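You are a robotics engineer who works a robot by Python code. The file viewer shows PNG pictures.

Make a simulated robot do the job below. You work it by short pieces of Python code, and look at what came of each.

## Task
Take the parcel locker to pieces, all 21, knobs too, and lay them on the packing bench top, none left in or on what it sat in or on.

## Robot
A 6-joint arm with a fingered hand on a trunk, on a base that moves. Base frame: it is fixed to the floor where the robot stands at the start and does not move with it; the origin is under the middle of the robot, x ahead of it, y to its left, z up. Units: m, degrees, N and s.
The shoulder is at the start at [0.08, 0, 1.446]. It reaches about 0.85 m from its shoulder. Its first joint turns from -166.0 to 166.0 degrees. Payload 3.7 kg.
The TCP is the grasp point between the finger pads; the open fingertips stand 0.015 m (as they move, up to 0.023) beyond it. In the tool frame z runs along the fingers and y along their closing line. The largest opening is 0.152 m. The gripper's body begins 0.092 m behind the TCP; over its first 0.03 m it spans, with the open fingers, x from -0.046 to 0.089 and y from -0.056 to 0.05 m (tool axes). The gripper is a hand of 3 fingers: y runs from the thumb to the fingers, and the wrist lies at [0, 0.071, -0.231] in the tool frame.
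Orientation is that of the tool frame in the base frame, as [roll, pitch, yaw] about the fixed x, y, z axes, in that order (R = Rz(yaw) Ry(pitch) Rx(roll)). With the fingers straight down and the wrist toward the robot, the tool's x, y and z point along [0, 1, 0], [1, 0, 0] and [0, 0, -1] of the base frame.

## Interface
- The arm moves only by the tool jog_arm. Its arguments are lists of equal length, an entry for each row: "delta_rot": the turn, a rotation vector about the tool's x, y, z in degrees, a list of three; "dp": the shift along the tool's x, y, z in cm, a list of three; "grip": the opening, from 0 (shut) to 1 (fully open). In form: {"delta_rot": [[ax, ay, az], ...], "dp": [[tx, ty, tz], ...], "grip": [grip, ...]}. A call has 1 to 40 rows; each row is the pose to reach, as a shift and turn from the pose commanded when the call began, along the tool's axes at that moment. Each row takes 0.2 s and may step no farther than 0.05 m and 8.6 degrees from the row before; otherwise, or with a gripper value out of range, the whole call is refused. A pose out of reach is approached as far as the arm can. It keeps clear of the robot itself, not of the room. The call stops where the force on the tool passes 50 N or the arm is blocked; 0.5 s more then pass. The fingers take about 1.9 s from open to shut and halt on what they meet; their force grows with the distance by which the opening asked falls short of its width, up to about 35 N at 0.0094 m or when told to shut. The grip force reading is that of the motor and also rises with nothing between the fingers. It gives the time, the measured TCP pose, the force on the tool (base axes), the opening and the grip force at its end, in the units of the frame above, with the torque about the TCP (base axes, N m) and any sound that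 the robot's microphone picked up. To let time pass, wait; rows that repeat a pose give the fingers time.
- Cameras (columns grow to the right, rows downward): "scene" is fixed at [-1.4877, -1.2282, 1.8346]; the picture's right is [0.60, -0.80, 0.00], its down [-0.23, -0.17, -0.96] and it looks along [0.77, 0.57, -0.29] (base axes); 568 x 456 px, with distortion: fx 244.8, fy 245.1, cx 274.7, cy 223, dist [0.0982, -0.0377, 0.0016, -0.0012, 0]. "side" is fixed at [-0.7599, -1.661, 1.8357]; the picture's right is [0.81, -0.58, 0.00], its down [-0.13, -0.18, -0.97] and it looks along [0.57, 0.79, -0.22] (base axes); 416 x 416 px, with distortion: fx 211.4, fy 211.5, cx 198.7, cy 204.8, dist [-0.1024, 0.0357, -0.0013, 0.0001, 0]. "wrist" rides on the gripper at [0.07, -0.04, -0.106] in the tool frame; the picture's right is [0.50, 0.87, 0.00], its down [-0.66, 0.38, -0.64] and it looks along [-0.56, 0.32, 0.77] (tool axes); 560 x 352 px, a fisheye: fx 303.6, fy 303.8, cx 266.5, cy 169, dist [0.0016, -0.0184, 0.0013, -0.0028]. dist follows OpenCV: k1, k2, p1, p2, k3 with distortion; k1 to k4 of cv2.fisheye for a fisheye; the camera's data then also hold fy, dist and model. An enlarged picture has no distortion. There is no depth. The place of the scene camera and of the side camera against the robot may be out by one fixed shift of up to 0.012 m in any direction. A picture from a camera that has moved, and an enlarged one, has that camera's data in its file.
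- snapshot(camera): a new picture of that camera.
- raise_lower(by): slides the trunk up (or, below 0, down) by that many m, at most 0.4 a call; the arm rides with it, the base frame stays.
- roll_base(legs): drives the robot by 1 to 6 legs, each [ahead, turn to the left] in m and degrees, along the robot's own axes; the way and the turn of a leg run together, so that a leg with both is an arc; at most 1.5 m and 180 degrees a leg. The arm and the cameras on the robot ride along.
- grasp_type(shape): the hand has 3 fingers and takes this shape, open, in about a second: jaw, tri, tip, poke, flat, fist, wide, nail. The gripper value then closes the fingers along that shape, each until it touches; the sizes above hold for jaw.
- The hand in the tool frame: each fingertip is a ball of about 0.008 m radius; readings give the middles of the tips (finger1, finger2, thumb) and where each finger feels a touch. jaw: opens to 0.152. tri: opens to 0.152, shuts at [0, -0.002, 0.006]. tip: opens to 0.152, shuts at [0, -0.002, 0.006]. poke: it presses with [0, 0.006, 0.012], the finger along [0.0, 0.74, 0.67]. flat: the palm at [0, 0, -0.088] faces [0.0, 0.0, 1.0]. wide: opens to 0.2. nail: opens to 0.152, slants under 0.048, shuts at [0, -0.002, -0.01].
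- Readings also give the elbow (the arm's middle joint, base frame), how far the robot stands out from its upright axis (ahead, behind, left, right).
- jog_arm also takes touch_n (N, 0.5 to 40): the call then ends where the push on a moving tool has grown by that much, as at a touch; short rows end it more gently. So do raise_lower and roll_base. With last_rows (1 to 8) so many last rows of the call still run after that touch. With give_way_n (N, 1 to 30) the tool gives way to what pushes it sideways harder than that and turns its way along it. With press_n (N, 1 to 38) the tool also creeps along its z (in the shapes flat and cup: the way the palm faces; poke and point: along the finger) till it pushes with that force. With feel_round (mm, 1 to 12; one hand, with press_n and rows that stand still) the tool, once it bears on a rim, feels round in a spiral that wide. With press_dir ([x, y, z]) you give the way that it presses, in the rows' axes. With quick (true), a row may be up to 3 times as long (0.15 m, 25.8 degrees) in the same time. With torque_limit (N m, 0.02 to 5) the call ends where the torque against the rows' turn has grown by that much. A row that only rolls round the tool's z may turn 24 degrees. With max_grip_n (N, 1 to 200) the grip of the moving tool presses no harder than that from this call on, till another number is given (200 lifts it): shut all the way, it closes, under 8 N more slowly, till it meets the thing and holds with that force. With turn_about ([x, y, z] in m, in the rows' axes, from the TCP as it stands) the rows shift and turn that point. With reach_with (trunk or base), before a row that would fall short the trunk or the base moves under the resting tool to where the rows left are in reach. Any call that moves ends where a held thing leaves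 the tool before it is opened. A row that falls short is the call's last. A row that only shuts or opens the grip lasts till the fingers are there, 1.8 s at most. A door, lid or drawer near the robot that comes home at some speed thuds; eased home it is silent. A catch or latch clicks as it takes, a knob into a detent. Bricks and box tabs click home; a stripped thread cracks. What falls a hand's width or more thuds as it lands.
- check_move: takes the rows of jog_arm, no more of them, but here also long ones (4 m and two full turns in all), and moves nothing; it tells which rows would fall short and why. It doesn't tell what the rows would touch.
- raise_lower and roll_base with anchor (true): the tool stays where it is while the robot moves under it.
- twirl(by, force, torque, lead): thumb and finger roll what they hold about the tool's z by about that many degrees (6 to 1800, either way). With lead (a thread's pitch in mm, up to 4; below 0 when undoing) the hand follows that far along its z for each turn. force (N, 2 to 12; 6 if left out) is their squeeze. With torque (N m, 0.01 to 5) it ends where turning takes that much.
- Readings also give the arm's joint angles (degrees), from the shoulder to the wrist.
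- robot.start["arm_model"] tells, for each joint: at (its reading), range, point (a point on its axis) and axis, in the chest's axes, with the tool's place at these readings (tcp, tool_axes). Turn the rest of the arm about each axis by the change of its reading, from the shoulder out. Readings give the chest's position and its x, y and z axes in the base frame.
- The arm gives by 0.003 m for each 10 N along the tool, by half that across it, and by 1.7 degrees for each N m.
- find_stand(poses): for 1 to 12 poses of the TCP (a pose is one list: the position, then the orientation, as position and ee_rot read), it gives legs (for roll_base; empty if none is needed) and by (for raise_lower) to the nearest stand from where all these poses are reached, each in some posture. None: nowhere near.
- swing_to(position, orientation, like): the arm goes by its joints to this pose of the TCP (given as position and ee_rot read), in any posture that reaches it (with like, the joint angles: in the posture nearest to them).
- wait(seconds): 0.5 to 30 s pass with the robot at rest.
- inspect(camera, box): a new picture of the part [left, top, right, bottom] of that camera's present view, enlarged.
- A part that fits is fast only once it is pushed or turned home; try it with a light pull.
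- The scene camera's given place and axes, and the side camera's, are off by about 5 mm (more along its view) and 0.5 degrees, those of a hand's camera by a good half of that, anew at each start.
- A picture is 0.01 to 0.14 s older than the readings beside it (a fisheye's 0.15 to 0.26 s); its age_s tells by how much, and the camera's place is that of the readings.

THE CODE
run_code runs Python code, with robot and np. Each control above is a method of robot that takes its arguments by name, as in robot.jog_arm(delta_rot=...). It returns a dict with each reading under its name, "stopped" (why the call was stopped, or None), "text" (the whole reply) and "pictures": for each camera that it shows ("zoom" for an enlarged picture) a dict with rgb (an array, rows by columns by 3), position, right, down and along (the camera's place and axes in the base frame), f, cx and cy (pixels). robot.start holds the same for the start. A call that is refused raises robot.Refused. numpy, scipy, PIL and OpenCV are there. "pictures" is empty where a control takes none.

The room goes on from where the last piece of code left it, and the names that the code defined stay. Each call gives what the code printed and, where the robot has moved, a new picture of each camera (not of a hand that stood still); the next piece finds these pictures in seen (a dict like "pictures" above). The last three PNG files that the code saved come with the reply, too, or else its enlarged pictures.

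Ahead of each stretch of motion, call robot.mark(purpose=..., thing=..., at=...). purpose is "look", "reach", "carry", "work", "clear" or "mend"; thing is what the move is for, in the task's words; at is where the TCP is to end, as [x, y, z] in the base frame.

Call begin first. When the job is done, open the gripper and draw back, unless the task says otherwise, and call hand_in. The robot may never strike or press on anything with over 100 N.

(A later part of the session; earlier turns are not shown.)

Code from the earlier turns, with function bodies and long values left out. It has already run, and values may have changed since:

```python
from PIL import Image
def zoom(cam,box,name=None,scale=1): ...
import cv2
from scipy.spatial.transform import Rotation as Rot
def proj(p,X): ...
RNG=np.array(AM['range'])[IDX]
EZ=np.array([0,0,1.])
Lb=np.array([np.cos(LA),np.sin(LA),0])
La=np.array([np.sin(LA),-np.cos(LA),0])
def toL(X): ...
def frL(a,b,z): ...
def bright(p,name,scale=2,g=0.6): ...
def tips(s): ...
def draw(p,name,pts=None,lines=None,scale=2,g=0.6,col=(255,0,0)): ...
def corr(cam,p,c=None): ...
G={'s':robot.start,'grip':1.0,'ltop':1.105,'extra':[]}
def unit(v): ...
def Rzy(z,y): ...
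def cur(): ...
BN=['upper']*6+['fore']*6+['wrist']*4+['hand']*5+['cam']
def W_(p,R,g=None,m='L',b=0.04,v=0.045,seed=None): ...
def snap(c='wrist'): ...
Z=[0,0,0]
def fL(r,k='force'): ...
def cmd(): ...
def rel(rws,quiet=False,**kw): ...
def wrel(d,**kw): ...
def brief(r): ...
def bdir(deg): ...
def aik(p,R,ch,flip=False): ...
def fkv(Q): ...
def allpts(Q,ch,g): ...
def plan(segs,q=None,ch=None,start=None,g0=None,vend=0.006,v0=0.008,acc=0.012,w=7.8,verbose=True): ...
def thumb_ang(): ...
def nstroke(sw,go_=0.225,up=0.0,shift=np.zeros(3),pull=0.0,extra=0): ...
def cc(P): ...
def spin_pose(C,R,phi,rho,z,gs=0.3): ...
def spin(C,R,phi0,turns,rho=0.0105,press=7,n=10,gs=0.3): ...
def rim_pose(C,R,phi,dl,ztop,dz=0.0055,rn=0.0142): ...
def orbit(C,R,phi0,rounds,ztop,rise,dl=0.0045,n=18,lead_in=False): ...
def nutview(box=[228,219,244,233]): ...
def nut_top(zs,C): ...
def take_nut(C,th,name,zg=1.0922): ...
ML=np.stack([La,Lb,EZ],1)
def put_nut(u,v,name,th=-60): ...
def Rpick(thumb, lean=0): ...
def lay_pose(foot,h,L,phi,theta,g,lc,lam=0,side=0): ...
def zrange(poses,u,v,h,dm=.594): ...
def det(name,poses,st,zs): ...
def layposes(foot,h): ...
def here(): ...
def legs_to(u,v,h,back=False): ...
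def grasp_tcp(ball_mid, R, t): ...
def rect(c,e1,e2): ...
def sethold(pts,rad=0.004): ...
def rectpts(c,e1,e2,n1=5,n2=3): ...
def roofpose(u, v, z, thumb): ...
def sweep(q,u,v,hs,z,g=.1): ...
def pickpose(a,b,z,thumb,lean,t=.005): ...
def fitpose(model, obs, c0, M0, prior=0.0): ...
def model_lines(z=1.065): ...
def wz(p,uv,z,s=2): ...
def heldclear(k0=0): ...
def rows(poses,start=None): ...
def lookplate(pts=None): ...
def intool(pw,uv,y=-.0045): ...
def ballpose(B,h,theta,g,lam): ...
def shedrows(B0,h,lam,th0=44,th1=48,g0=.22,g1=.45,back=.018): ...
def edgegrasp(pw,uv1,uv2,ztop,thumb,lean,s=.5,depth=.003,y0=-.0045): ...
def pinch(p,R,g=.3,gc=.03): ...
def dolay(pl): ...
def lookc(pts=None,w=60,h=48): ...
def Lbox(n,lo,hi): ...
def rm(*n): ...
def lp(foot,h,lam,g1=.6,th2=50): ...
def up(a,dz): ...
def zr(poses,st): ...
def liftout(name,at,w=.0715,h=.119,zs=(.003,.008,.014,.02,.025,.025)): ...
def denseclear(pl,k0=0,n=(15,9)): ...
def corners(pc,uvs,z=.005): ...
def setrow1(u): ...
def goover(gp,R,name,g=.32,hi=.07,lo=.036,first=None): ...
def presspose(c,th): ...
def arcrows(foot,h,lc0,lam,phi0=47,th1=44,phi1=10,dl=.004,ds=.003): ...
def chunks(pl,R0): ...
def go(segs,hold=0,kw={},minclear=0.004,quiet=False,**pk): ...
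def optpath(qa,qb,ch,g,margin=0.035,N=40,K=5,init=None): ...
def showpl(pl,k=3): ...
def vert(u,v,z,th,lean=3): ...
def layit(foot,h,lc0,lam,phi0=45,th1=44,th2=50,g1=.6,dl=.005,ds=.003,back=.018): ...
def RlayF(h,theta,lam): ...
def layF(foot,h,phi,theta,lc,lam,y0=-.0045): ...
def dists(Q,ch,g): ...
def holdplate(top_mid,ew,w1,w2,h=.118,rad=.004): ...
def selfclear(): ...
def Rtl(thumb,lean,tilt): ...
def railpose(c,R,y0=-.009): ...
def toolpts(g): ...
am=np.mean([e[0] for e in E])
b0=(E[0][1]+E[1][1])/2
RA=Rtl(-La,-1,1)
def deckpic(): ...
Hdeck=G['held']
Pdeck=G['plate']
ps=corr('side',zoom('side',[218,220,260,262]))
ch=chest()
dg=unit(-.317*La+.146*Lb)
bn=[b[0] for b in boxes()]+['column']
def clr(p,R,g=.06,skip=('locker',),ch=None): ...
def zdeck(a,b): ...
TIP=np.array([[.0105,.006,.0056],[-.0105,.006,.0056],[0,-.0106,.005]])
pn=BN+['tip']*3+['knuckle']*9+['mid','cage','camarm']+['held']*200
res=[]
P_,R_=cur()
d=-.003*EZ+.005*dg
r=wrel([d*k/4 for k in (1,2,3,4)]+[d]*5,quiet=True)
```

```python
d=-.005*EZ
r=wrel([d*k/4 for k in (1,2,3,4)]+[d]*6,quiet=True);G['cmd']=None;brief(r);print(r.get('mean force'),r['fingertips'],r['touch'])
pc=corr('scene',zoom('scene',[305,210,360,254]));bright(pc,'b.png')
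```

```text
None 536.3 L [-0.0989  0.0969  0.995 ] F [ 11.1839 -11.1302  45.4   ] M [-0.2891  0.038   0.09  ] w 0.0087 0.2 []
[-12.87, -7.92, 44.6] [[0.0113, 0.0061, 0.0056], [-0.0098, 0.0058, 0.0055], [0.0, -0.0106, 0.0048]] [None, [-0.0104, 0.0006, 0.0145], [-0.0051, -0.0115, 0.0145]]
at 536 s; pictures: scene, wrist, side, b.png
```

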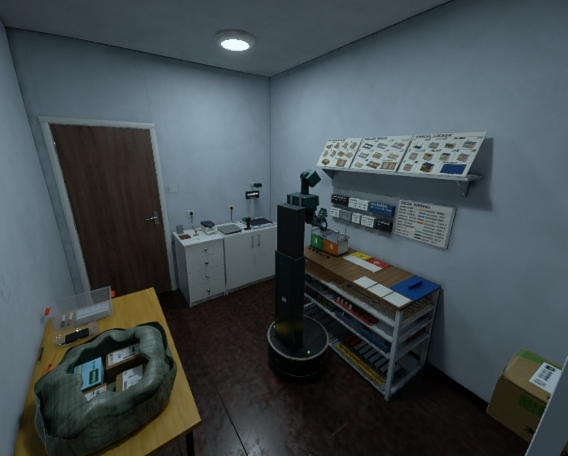

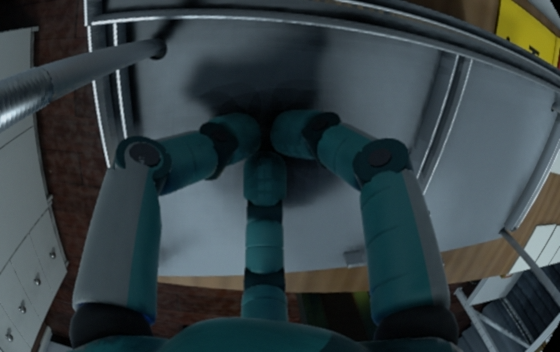

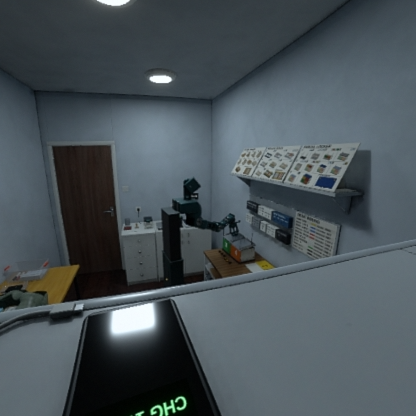

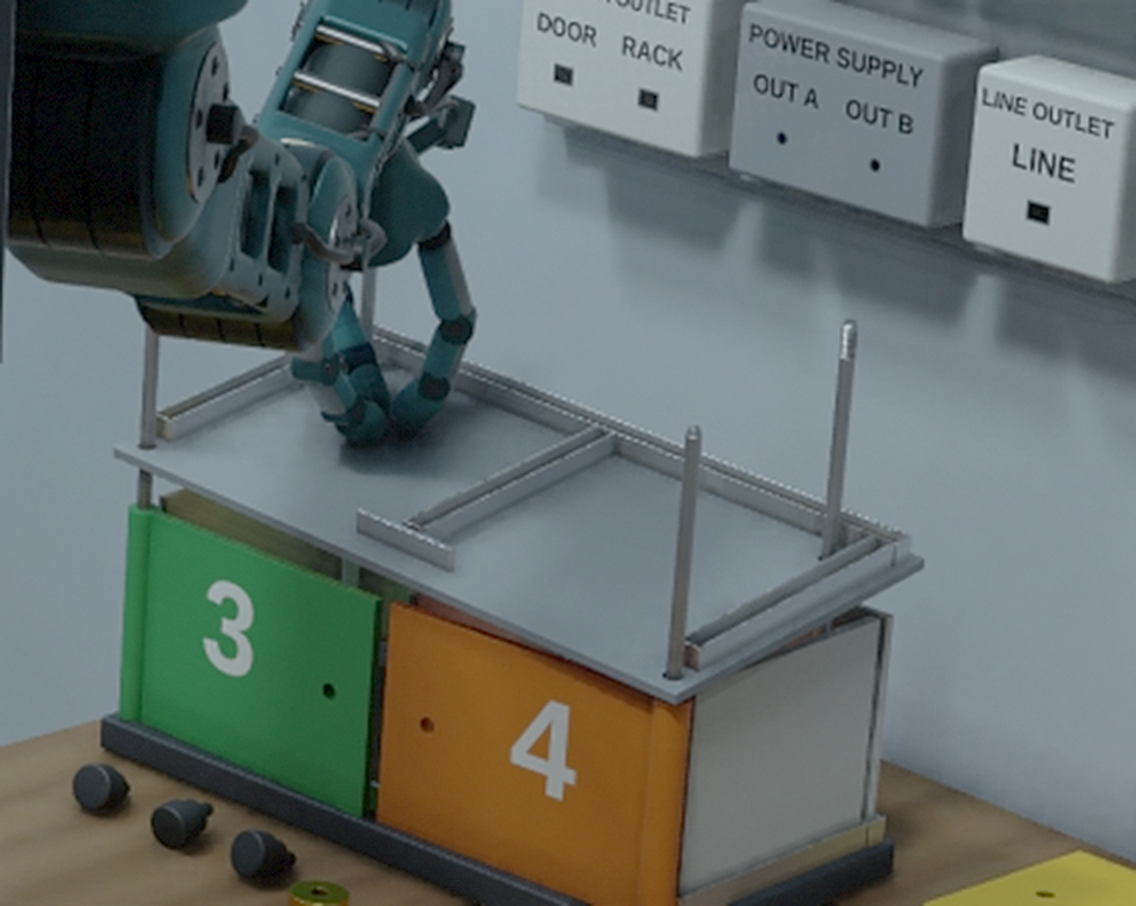

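```python
ps2=corr('side',zoom('side',[218,220,260,262]))
def gray(p): return cv2.cvtColor(p['rgb'],cv2.COLOR_RGB2GRAY).astype(np.float32)
def shift(pa,pb,c,w=(12,10)):
    A=cv2.GaussianBlur(gray(pa),(0,0),.8);B=cv2.GaussianBlur(gray(pb),(0,0),.8)
    x,y=c;T=A[y-w[1]:y+w[1]+1,x-w[0]:x+w[0]+1];best=[]
    for dy in np.arange(-8,8.01,.05):
        Pq=cv2.getRectSubPix(B,(2*w[0]+1,2*w[1]+1),(x,y+dy));d=(Pq-Pq.mean())-(T-T.mean());best.append((float((d**2).mean()),dy))
    return round(min(best)[1],2),round(min(best)[0],1)
sc=np.linalg.norm(proj(ps,np.array([frL(-.147,.146,1.0)]))-proj(ps,np.array([frL(-.147,.146,.99)])))/10
print('px per mm',sc)
for n,c,w in [('left rail front',(80,134),(8,8)),('left rail rear',(143,117),(5,7)),('back rail left',(222,137),(8,8)),('back rail mid',(270,172),(10,8)),('BR',(362,252),(8,6)),('FR',(222,296),(10,5)),('stop',(130,205),(10,8)),('door3',(80,245),(12,12))]:
    s=shift(ps,ps2,c,w);print(n,s,round(-s[0]/sc,2))
im=np.hstack([ps['rgb'],ps2['rgb']]);Image.fromarray((255*(im/255.)**.6).astype(np.uint8)).resize((1664,832),Image.LANCZOS).save('s.png')
q1=zoom('wrist',[120,15,200,80]);bright(q1,'a.png',scale=1.5)
q3=corr('scene',zoom('scene',[332,235,354,250]));bright(q3,'c.png',scale=2,g=.5)
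```

```text
px per mm 0.8267096659595055
left rail front (np.float64(1.5), 4.5) -1.81
left rail rear (np.float64(0.45), 7.5) -0.54
back rail left (np.float64(-0.55), 5.9) 0.67
back rail mid (np.float64(-1.15), 9.6) 1.39
BR (np.float64(-2.35), 2.9) 2.84
FR (np.float64(-0.05), 2.7) 0.06
stop (np.float64(1.1), 7.3) -1.33
door3 (np.float64(-0.0), 0.3) 0.0
at 536 s; pictures: s.png, a.png, c.png
```

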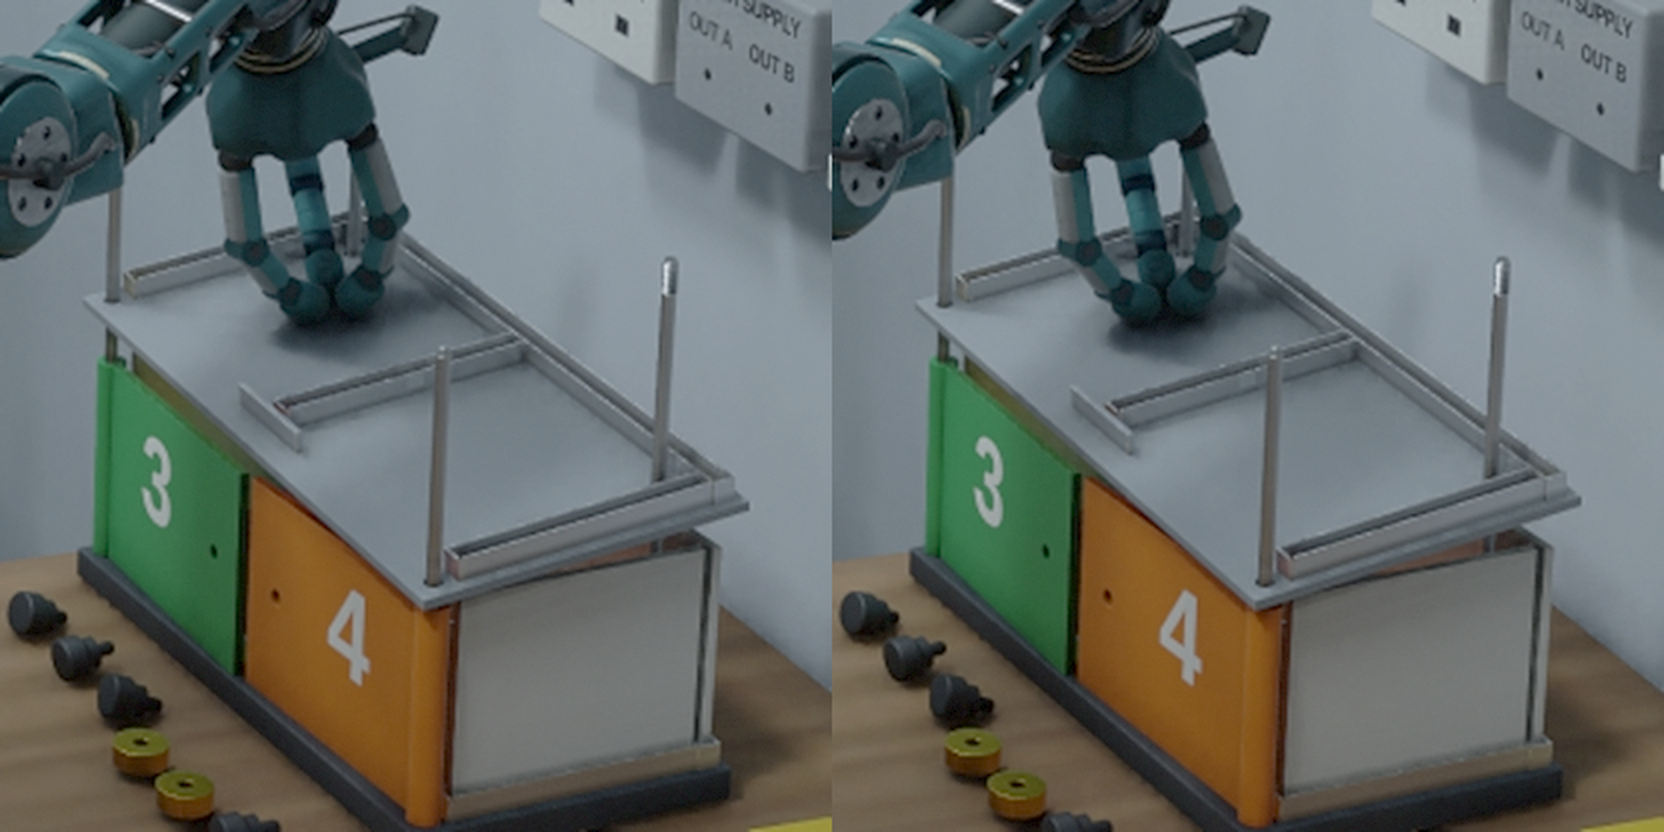

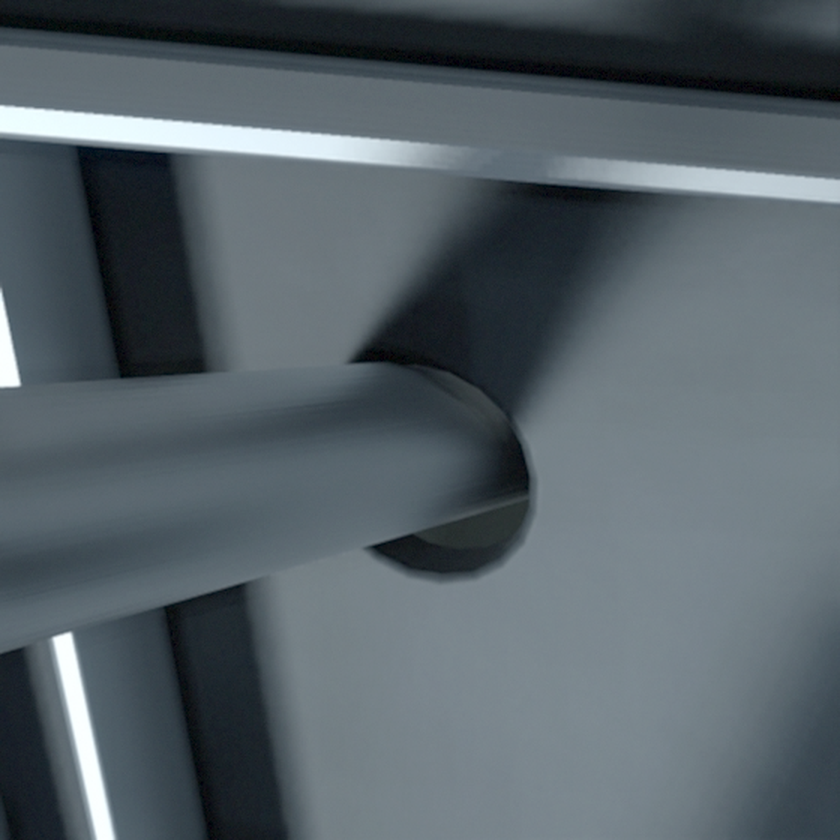

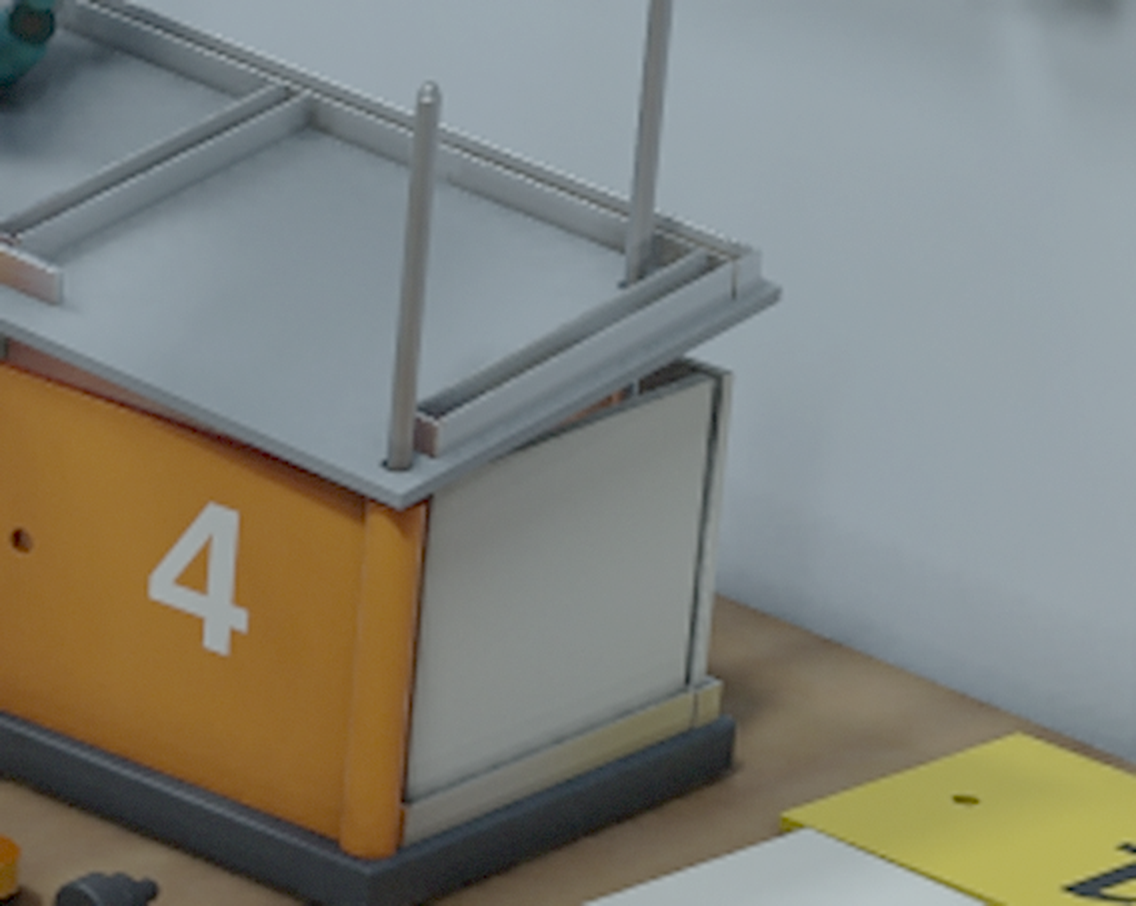

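```python
P_,R_=cur()
nn=unit(.418*La+.908*Lb)
robot.mark(purpose='mend',thing='deck of the parcel locker',at=[float(x) for x in P_+.016*EZ])
d=.05*EZ-.008*dg
r=wrel([d*k for k in (.25,.6,.9,1.)],quiet=True);G['cmd']=None;brief(r)
print(tips(.55),tips(.6))
def zdeck(a,b): return .9475-.073*(a-.17)+.131*b
nd=unit(.073*La-.131*Lb+EZ)
RA=Rzy(-nd,-dg)
print(ML.T@RA)
for fr in [.72,.745,.77]:
    a,b=.17-.317*fr,.146*fr
    p=frL(a,b,zdeck(a,b))+.021*nd
    print(fr,[toL(p+RA@np.array(t)).round(3) for t in tips(.55)])
    for ang in [-14,0,4]:
        Rr=Rot.from_rotvec(np.radians(ang)*unit(np.cross(nn,EZ))).as_matrix()
        print(' ',ang,clr(p,Rr@RA,.55),clr(p-.028*nd,Rr@RA,.55)[0])
```

```text
None 538.2 L [-0.0961  0.0956  1.0089] F [-0.8407 -0.737  -0.2   ] M [-0.0316  0.0021 -0.01  ] w 0.0087 0.0 []
Traceback (most recent call last):
  File "code189", line 7, in <module>
    print(tips(.55),tips(.6))
          ~~~~^^^^^
  File "code10", line 4, in tips
    def tips(s): return np.array(s['position'])+np.array(s['fingertips'])@Rof(s).T
                                 ~^^^^^^^^^^^^
TypeError: 'float' object is not subscriptable
at 538 s; pictures: scene, wrist, side
```

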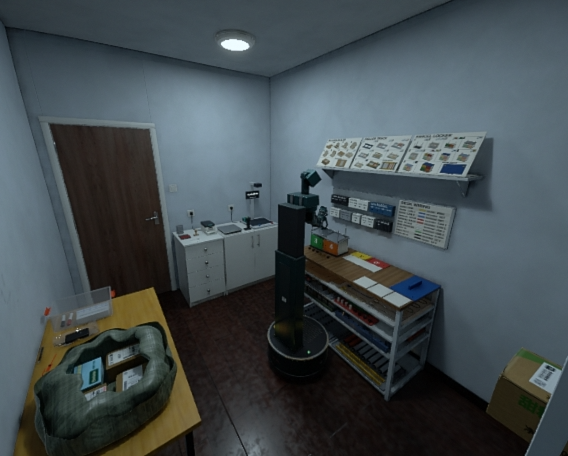

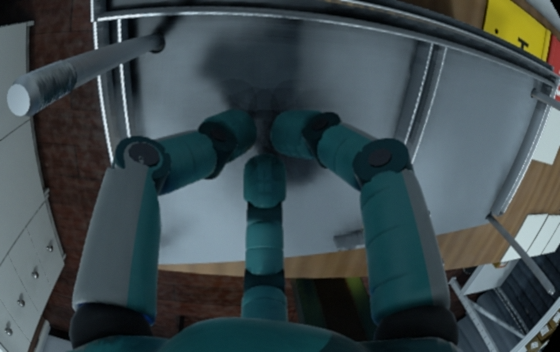

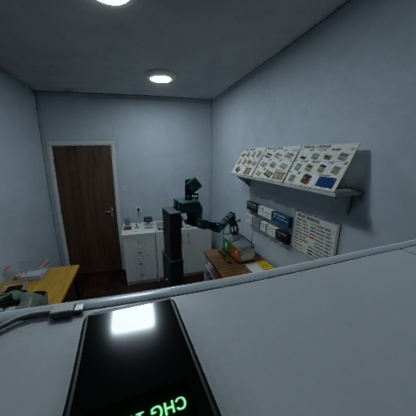

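```python
FEAT=[('lrF',(80,134),(8,8)),('lrR',(143,117),(5,7)),('brL',(222,137),(8,8)),('brM',(270,172),(10,8)),('BR',(362,252),(8,6)),('FR',(222,296),(10,5)),('stop',(130,205),(10,8)),('door3',(80,245),(12,12))]
ps3=corr('side',zoom('side',[218,220,260,262]))
print([(n,round(float(-shift(ps2,ps3,c,w)[0]/sc),2)) for n,c,w in FEAT])
def zdeck(a,b): return .9475-.073*(a-.17)+.131*b
nd=unit(.073*La-.131*Lb+EZ)
RA=Rzy(-nd,-dg)
print(ML.T@RA)
for fr in [.72,.745,.77]:
    a,b=.17-.317*fr,.146*fr
    p=frL(a,b,zdeck(a,b))+.021*nd
    print(fr,[toL(p+RA@np.array(t)).round(3) for t in toolpts(.55)[0][6:9]])
    for ang in [-4,0,14]:
        Rr=Rot.from_rotvec(np.radians(ang)*dg).as_matrix()
        print(' ',ang,(Rr@nd)@nn,clr(p,Rr@RA,.55),clr(p-.028*nd,Rr@RA,.55)[0])
bright(ps3,'s.png')
```

```text
[('lrF', 5.02), ('lrR', 1.45), ('brL', -1.51), ('brM', -3.45), ('BR', -7.62), ('FR', -0.12), ('stop', 3.57), ('door3', 0.0)]
[[ 0.4167  0.9062 -0.0722]
 [ 0.9048 -0.4057  0.1296]
 [ 0.0881 -0.1193 -0.9889]]
0.72 [array([-0.017,  0.132,  0.994]), array([-0.053,  0.054,  0.986]), array([-0.102,  0.123,  0.999])]
  -4 -0.15626352967459428 (['knuckle/rodL 0.027', 'cam/wallbox 0.070', 'fore/fenceR 0.104'], array([-18.,  53.,  61.,  26., -74., 134.])) ['knuckle/rodL 0.023', 'cam/wallbox 0.066', 'fore/fenceR 0.092']
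  0 -0.08749155387310555 (['knuckle/rodL 0.026', 'cam/wallbox 0.061', 'fore/fenceR 0.101'], array([-17.,  56.,  55.,  29., -74., 135.])) ['knuckle/rodL 0.023', 'cam/wallbox 0.058', 'fore/fenceR 0.089']
Traceback (most recent call last):
  File "code190", line 15, in <module>
    print(' ',ang,(Rr@nd)@nn,clr(p,Rr@RA,.55),clr(p-.028*nd,Rr@RA,.55)[0])
                                              ~~~~~~~~~~~~~~~~~~~~~~~~^^^
TypeError: 'NoneType' object is not subscriptable
at 538 s; pictures: 578_zoom.png
```

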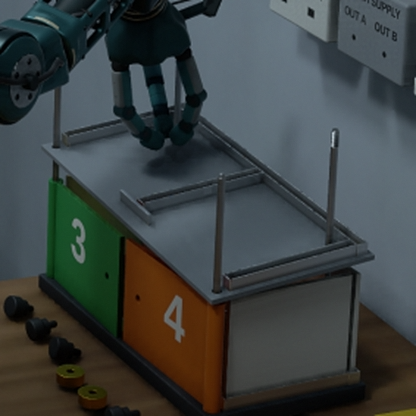

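```python
print(am,b0,Hdeck if not isinstance(Hdeck,tuple) else [np.shape(x) for x in Hdeck], np.shape(Pdeck))
pw=corr('wrist',snap('wrist'))
def deckT(al,be,z0,da=0,db=0):
    n=unit(np.array([-al,-be,1.]));R=Rot.from_rotvec(np.cross([0,0,1.],n)/max(1e-9,np.linalg.norm(np.cross([0,0,1.],n)))*np.arccos(n[2])).as_matrix()
    c=np.array([-.003,.075,0]);zc=z0+al*(c[0]-.167)+be*c[1]
    return lambda P:np.array([frL(*(R@(np.array(p,float)-c)+[c[0]+da,c[1]+db,zc])) for p in P]),ML@R@ML.T
HOLES=[(.167,0,0),(-.173,0,0),(-.150,.146,0),(.144,.146,0)]
def dlines(T): return [T([(am+s*.0068,.012,.012),(am+s*.0068,.159,.012)]) for s in (-1,1)]+[T([(am-.0068,.012,0),(am-.0068,.159,0)])]+[T([(-.184,-.012,0),(.178,-.012,0),(.178,.178,0),(-.184,.178,0),(-.184,-.012,0)])]
T,Rd=deckT(-.088,.09,.9475)
draw(pw,'w.png',pts=T(HOLES),lines=dlines(T))
pc=corr('scene',zoom('scene',[305,210,360,254]));draw(pc,'b.png',pts=T(HOLES),lines=dlines(T))
draw(ps3,'s.png',pts=T(HOLES),lines=dlines(T))
```

```text
-0.0034860648864795283 0.010984149466173064 [(45, 3), (45,)] ()
at 538 s; pictures: w.png, b.png, s.png
```

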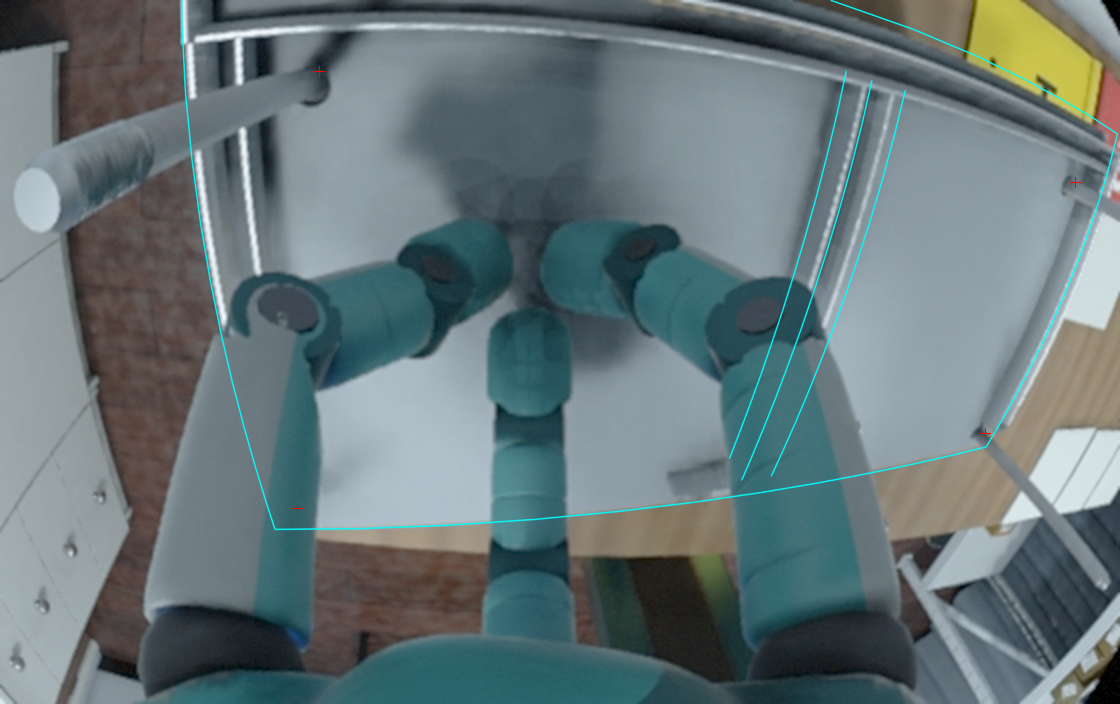

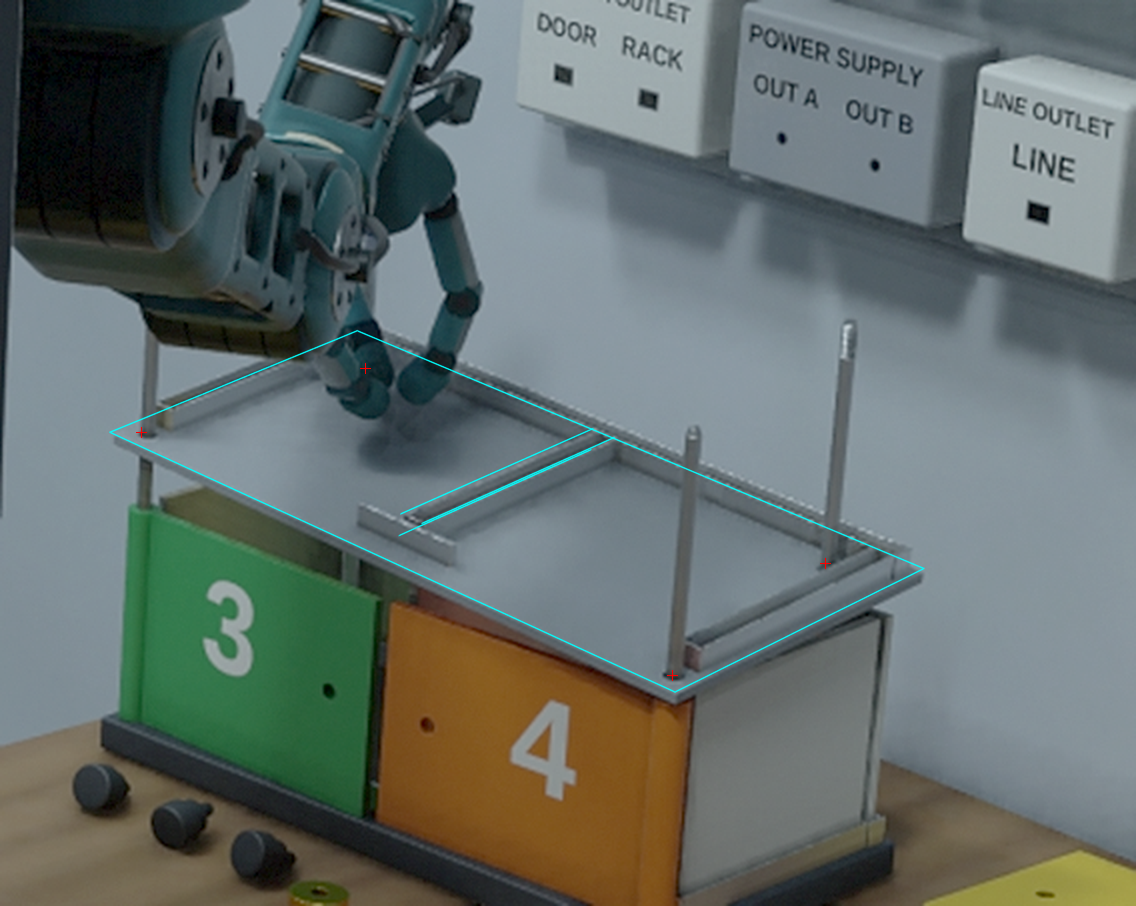

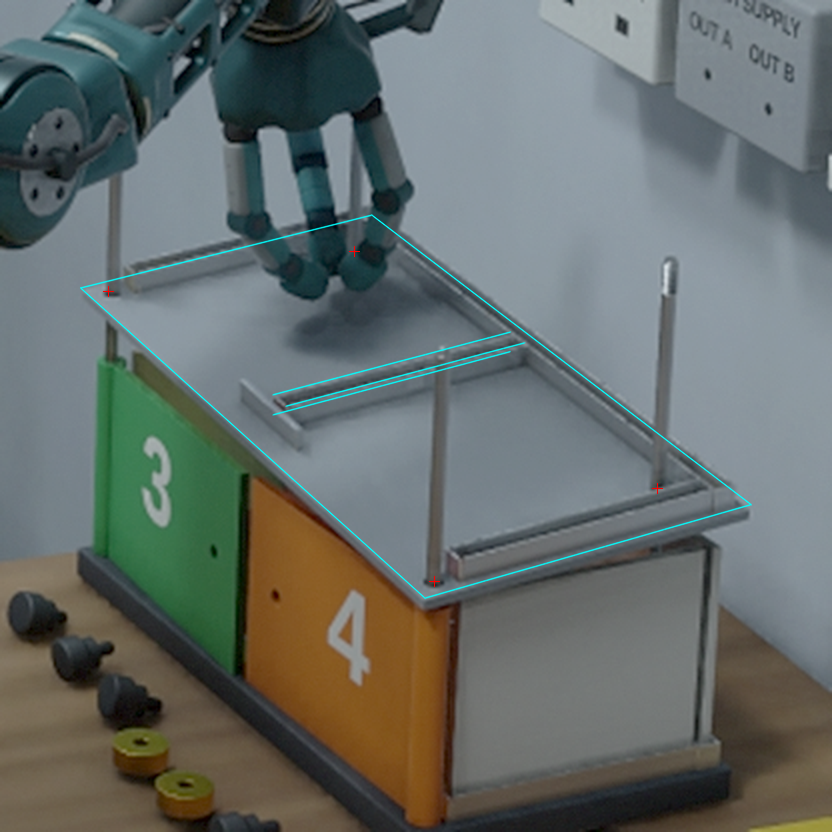

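```python
T,Rd=deckT(-.088,.087,.947)
RG0=Rtl(-La,-1,1);RG=Rd@RG0;nd=Rd@EZ
cR=T([(am-.001,.085,.0085)])[0]
pG=railpose(cR,RG,-.006)
pO=pG+.03*nd
print(toL(pG),toL(pO),clr(pG,RG,.27),clr(pO,RG,.27))
robot.mark(purpose='mend',thing='deck of the parcel locker',at=[float(x) for x in pG])
P_,R_=cur()
r=go([W_((P_+pO)/2+.008*EZ,Rot.from_matrix([R_,RG]).mean().as_matrix(),.16,b=.04,v=.03),W_(pO,RG,.27,v=.03)],hold=2,w=7.5);brief(r)
pw=corr('wrist',snap('wrist'));draw(pw,'w.png',pts=T(HOLES),lines=dlines(T))
```

```text
[0.0028 0.0837 0.9822] [0.0054 0.0811 1.012 ] (['fore/fenceR 0.061', 'fore/rodFR 0.073', 'cam/wallbox 0.085'], array([ -9.,  54.,  57.,  43., -91., 109.])) (['fore/fenceR 0.079', 'cam/wallbox 0.087', 'fore/rodFR 0.090'], array([ -9.,  55.,  61.,  43., -95., 113.]))
Traceback (most recent call last):
  File "code192", line 10, in <module>
    r=go([W_((P_+pO)/2+.008*EZ,Rot.from_matrix([R_,RG]).mean().as_matrix(),.16,b=.04,v=.03),W_(pO,RG,.27,v=.03)],hold=2,w=7.5);brief(r)
  File "code142", line 12, in go
    pl=quant(plan(segs,verbose=not quiet,start=cmd(),**pk));pl+=[pl[-1]]*hold
             ~~~~^^^^^^^^^^^^^^^^^^^^^^^^^^^^^^^^^^^^^^^^^
  File "code55", line 50, in plan
    n=int(max(np.linalg.norm(sg['p']-p),.3*ang(R,sg['R']))/0.006)+3
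                                           ~~~^^^^^^^^^^^
TypeError: 'int' object is not callable
at 538 s; pictures: none, as the robot has not moved
```

```python
import linecache,re,types
defs={}
for k in list(linecache.cache):
    if k.startswith('code'):
        for l in linecache.getlines(k):
            m_=re.match(r'def (\w+)\(',l)
            if m_: defs.setdefault(m_.group(1),[]).append((k,l))
for n_,v_ in defs.items():
    if not callable(globals().get(n_)) or (len(v_)>1 and int(v_[-1][0][4:])>177): print(n_,v_)
used=set()
for n_,f_ in list(globals().items()):
    if isinstance(f_,types.FunctionType) and f_.__code__.co_filename.startswith('code') and int(f_.__code__.co_filename[4:])<178:
        def walk(c):
            for x in c.co_names:
                if x in ('res','a','b','th','m','d','p','q','R','w','c','tp','sc','shift','gray','T','nd','nn','dg','bn','pn','clr','TIP','fr','deg','lean','tilt','ok','ch','im','FEAT','HOLES','RA','RG','Rd','zl','fd','hh','dm','D','ps','pc','pw'): used.add((n_,x))
            for y in c.co_consts:
                if isinstance(y,types.CodeType): walk(y)
        walk(f_.__code__)
print([u for u in used if u[1]!='T'])
```

```text
ang [('code13', 'def ang(A,B): return np.arccos(np.clip((np.trace(A.T@B)-1)/2,-1,1))\n')]
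shift [('code28', 'def shift(A,B,box):\n'), ('code188', 'def shift(pa,pb,c,w=(12,10)):\n')]
zdeck [('code183', 'def zdeck(a,b): return .9475-.079*(a-.17)+.115*b\n'), ('code189', 'def zdeck(a,b): return .9475-.073*(a-.17)+.131*b\n'), ('code190', 'def zdeck(a,b): return .9475-.073*(a-.17)+.131*b\n')]
[]
at 538 s; pictures: none, as the robot has not moved
```

```python
def ang(A,B): return np.arccos(np.clip((np.trace(A.T@B)-1)/2,-1,1))
P_,R_=cur()
r=go([W_((P_+pO)/2+.008*EZ,Rot.from_matrix([R_,RG]).mean().as_matrix(),.16,b=.04,v=.03),W_(pO,RG,.27,v=.03)],hold=2,w=7.5);brief(r)
pw=corr('wrist',snap('wrist'));draw(pw,'w.png',pts=T(HOLES),lines=dlines(T))
```

```text
{'n': 7, 'err': 0.0, 'margin': array([140.,  67.,  53., 121.,  20.,  35.]), 'clear': (0.044, 'hand/rodL', 0), 'free': None, 'minq5': 74, 'qend': array([ -9.,  55.,  61.,  43., -95., 113.])}
{'stopped': None, 'time': 540.4, 'position': [0.771, -0.2463, 1.0132], 'force': [0.8, 0.6, -1.0], 'moment': [-0.01, 0.04, 0.0], 'width': 0.0413, 'finger_force': 0.1, 'joint angles': [-9.1, 55.0, 0.0, 60.5, 43.2, -94.8, 113.0]} L [0.0049 0.082  1.0132] B [0.2092 0.3155 1.0132] chest z 1.3199
   mean force : [-0.05, 0.15, 0.09]
   joints allow a turn about the tool's z of : [60.0, -40.0]
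   stops so far : 1
None 540.4 L [0.0049 0.082  1.0132] F [-0.7831  0.6219 -1.    ] M [-0.0362 -0.0198  0.    ] w 0.0413 0.1 []
at 540 s; pictures: scene, wrist, side, w.png
```

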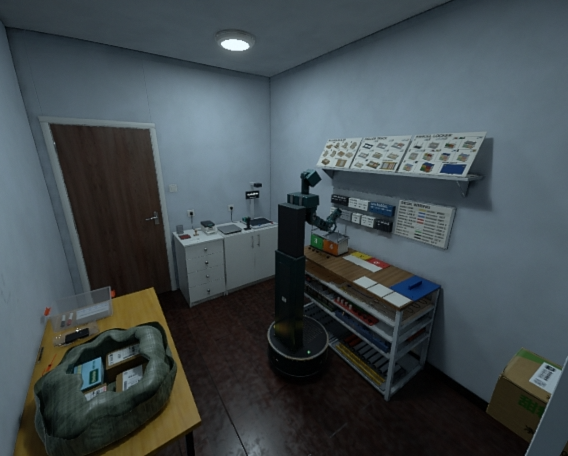

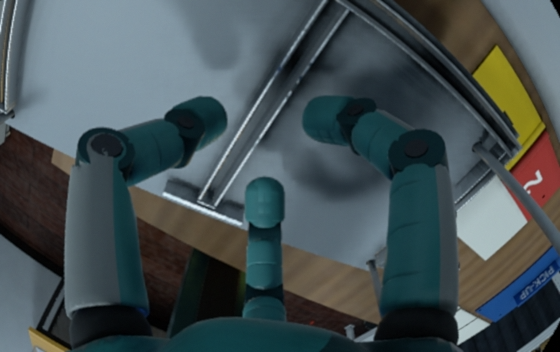

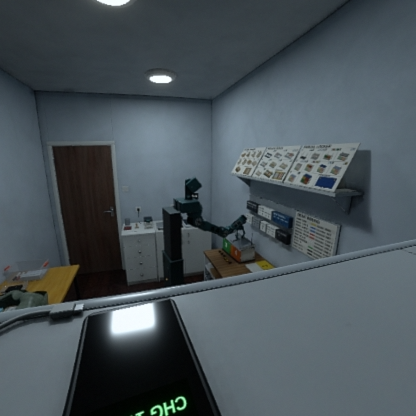

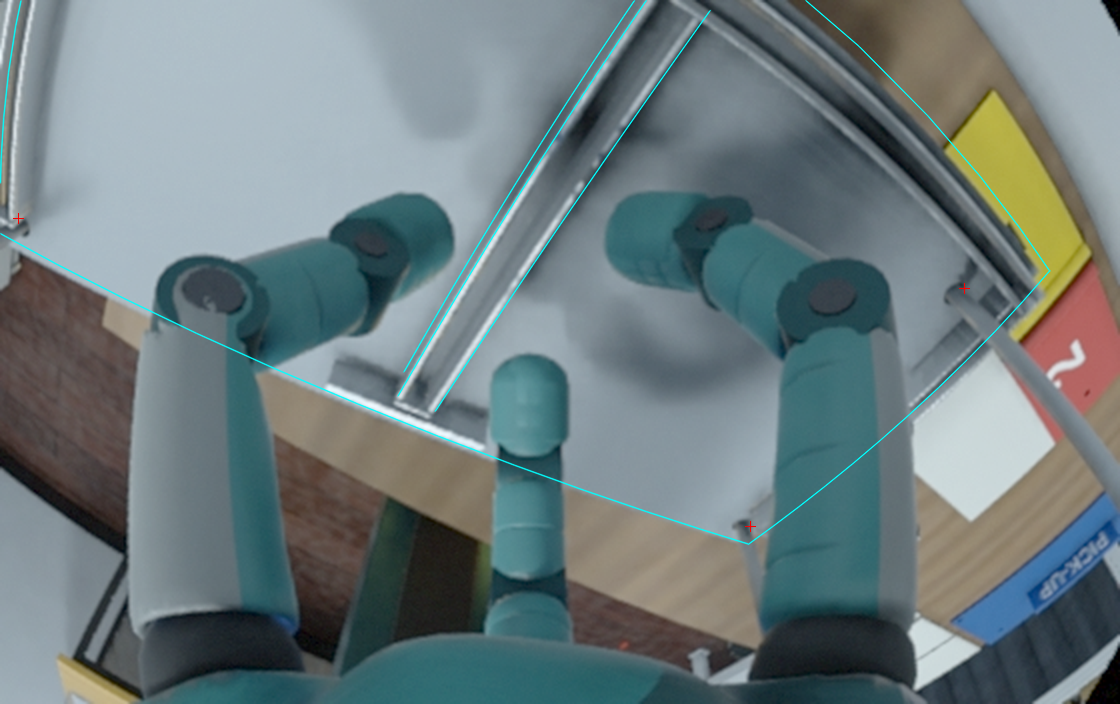

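```python
P_,R_=cmd();d=pG-P_
r=wrel([d*k for k in (.3,.6,.8,.9,1.)]+[d]*2,touch_n=2.5,quiet=True);brief(r);print(r.get('mean force'),r.get('touch'),r['fingertips'])
pw=corr('wrist',snap('wrist'));draw(pw,'w.png',pts=T(HOLES),lines=dlines(T))
print([ (x-T([(am,.085,0)])[0])@np.stack([Rd@La,Rd@Lb,nd],1) for x in tips(G['s'])])
```

```text
stopped in row 6: the force on the tool changed by as much as was asked; the commanded pose now lies on the row's line, as far along as the tool got 542.5 L [0.0024 0.0832 0.9866] F [-0.4837 -0.1266  0.1   ] M [-0.0071 -0.0122 -0.01  ] w 0.0418 0.0 []
None None [[0.0255, 0.0147, 0.0061], [-0.0254, 0.0145, 0.006], [0.0001, -0.0289, 0.0061]]
[array([0.0191, 0.0253, 0.0119]), array([ 0.0186, -0.0256,  0.0111]), array([-0.0246,  0.0001,  0.0121])]
at 543 s; pictures: scene, wrist, side, w.png
```

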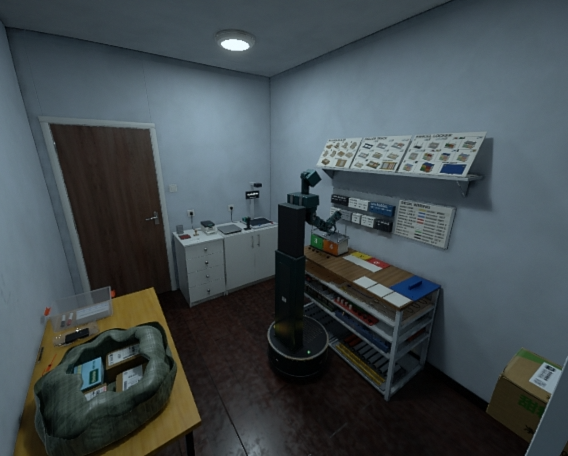

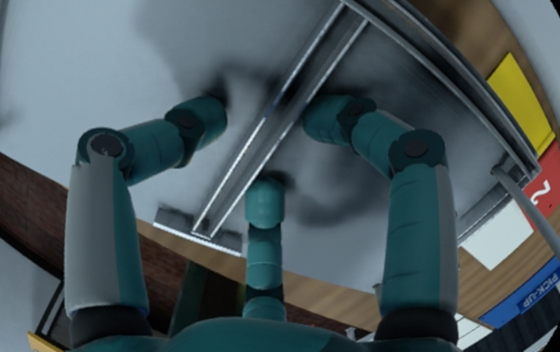

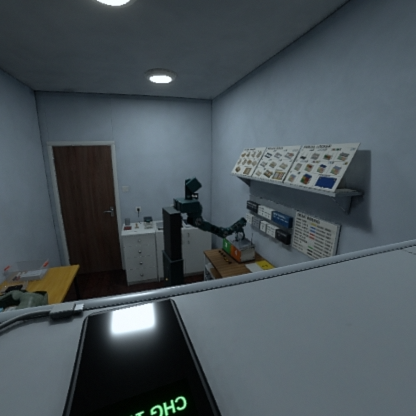

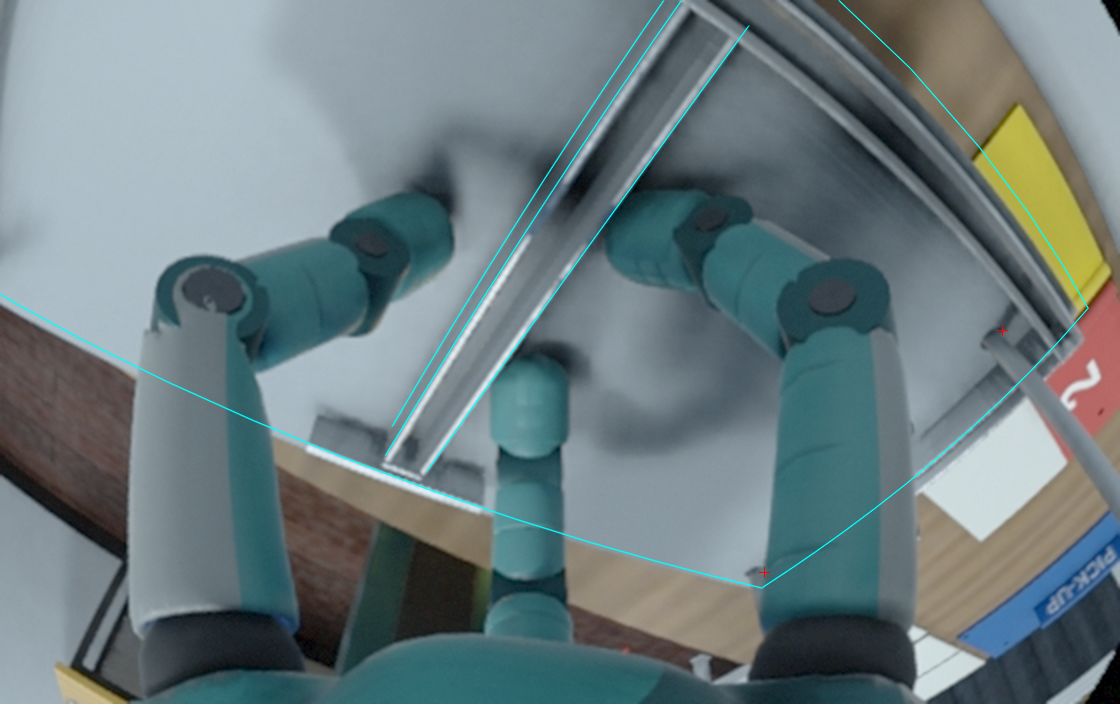

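```python
r=rel([((0,0,.001),Z,.27),((0,0,.0015),Z,.22),((0,0,.0015),Z,.18)]+[((0,0,.0015),Z,0.)]*3,max_grip_n=6,quiet=True);brief(r);print(r.get('mean force'),r.get('touch'),r['fingertips'])
pw=corr('wrist',snap('wrist'));draw(pw,'w.png',pts=T(HOLES),lines=dlines(T))
print([ (x-T([(am,.085,0)])[0])@np.stack([Rd@La,Rd@Lb,nd],1) for x in tips(G['s'])])
```

```text
None 544.8 L [0.0034 0.0844 0.9843] F [ 2.8698 -0.6958  0.3   ] M [ 0.0147 -0.0168  0.02  ] w 0.026 6.4 []
[-0.67, -2.45, 0.33] [[0.0143, 0.002, 0.0042], [-0.0152, 0.0022, 0.0033], [0.0003, -0.0108, 0.0037]] [[0.0135, 0.0083, 0.0039], [-0.0155, 0.0081, 0.0042], [-0.0004, -0.0182, 0.0038]]
[array([0.0138, 0.0142, 0.0116]), array([ 0.0134, -0.0147,  0.0109]), array([-0.0128,  0.0005,  0.0119])]
at 545 s; pictures: scene, wrist, side, w.png
```

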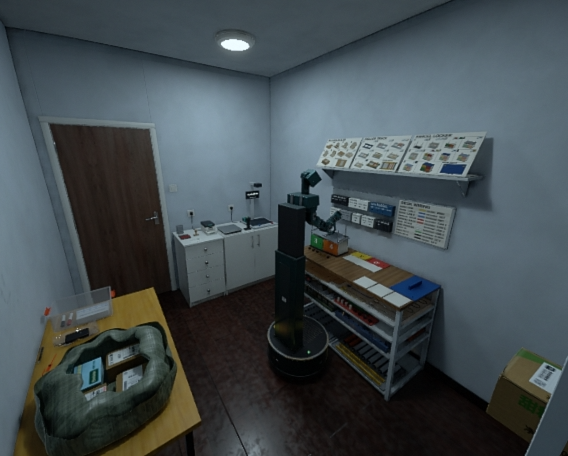

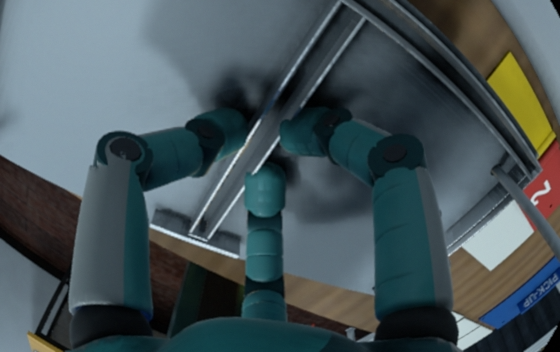

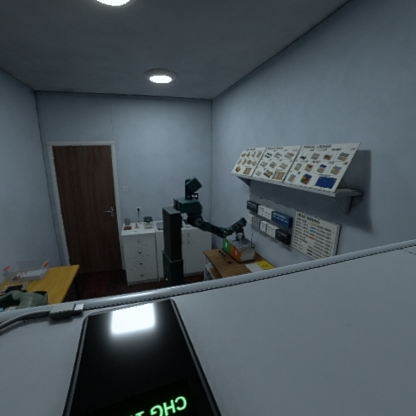

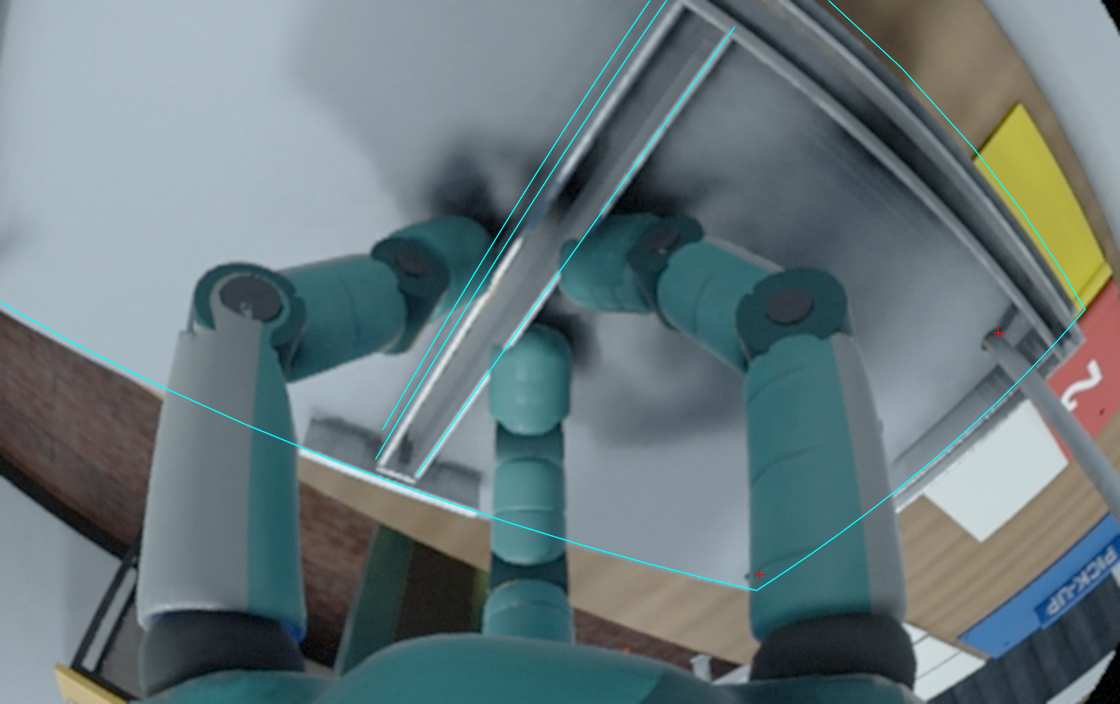

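```python
r=rel([((0,.001,0),Z,0.)]*5,max_grip_n=200,quiet=True);brief(r);print(fL(r,'mean force'),r.get('touch'),r['fingertips'])
ps4=corr('side',zoom('side',[218,220,260,262]))
print([(n,round(float(-shift(ps3,ps4,c,w)[0]/sc),2)) for n,c,w in FEAT])
pw=corr('wrist',snap('wrist'));draw(pw,'w.png',pts=T(HOLES),lines=dlines(T));bright(ps4,'s.png')
```

```text
None 546.3 L [0.0072 0.0846 0.9838] F [7.1517 0.3219 0.8   ] M [-0.0643 -0.1099 -0.01  ] w 0.0225 34.4 []
[6.4239 0.7723 0.21  ] [[0.0064, -0.0016, 0.0071], [-0.007, -0.0006, 0.0062], [0.0001, -0.0152, 0.0059]] [[0.0078, 0.0046, 0.0012], [-0.0061, 0.0034, 0.0013], [-0.0001, -0.0184, 0.0051]]
[('lrF', -1.63), ('lrR', 9.68), ('brL', -0.79), ('brM', -0.48), ('BR', -0.97), ('FR', 0.54), ('stop', 0.79), ('door3', 0.0)]
at 546 s; pictures: scene, wrist, side, w.png, s.png
```

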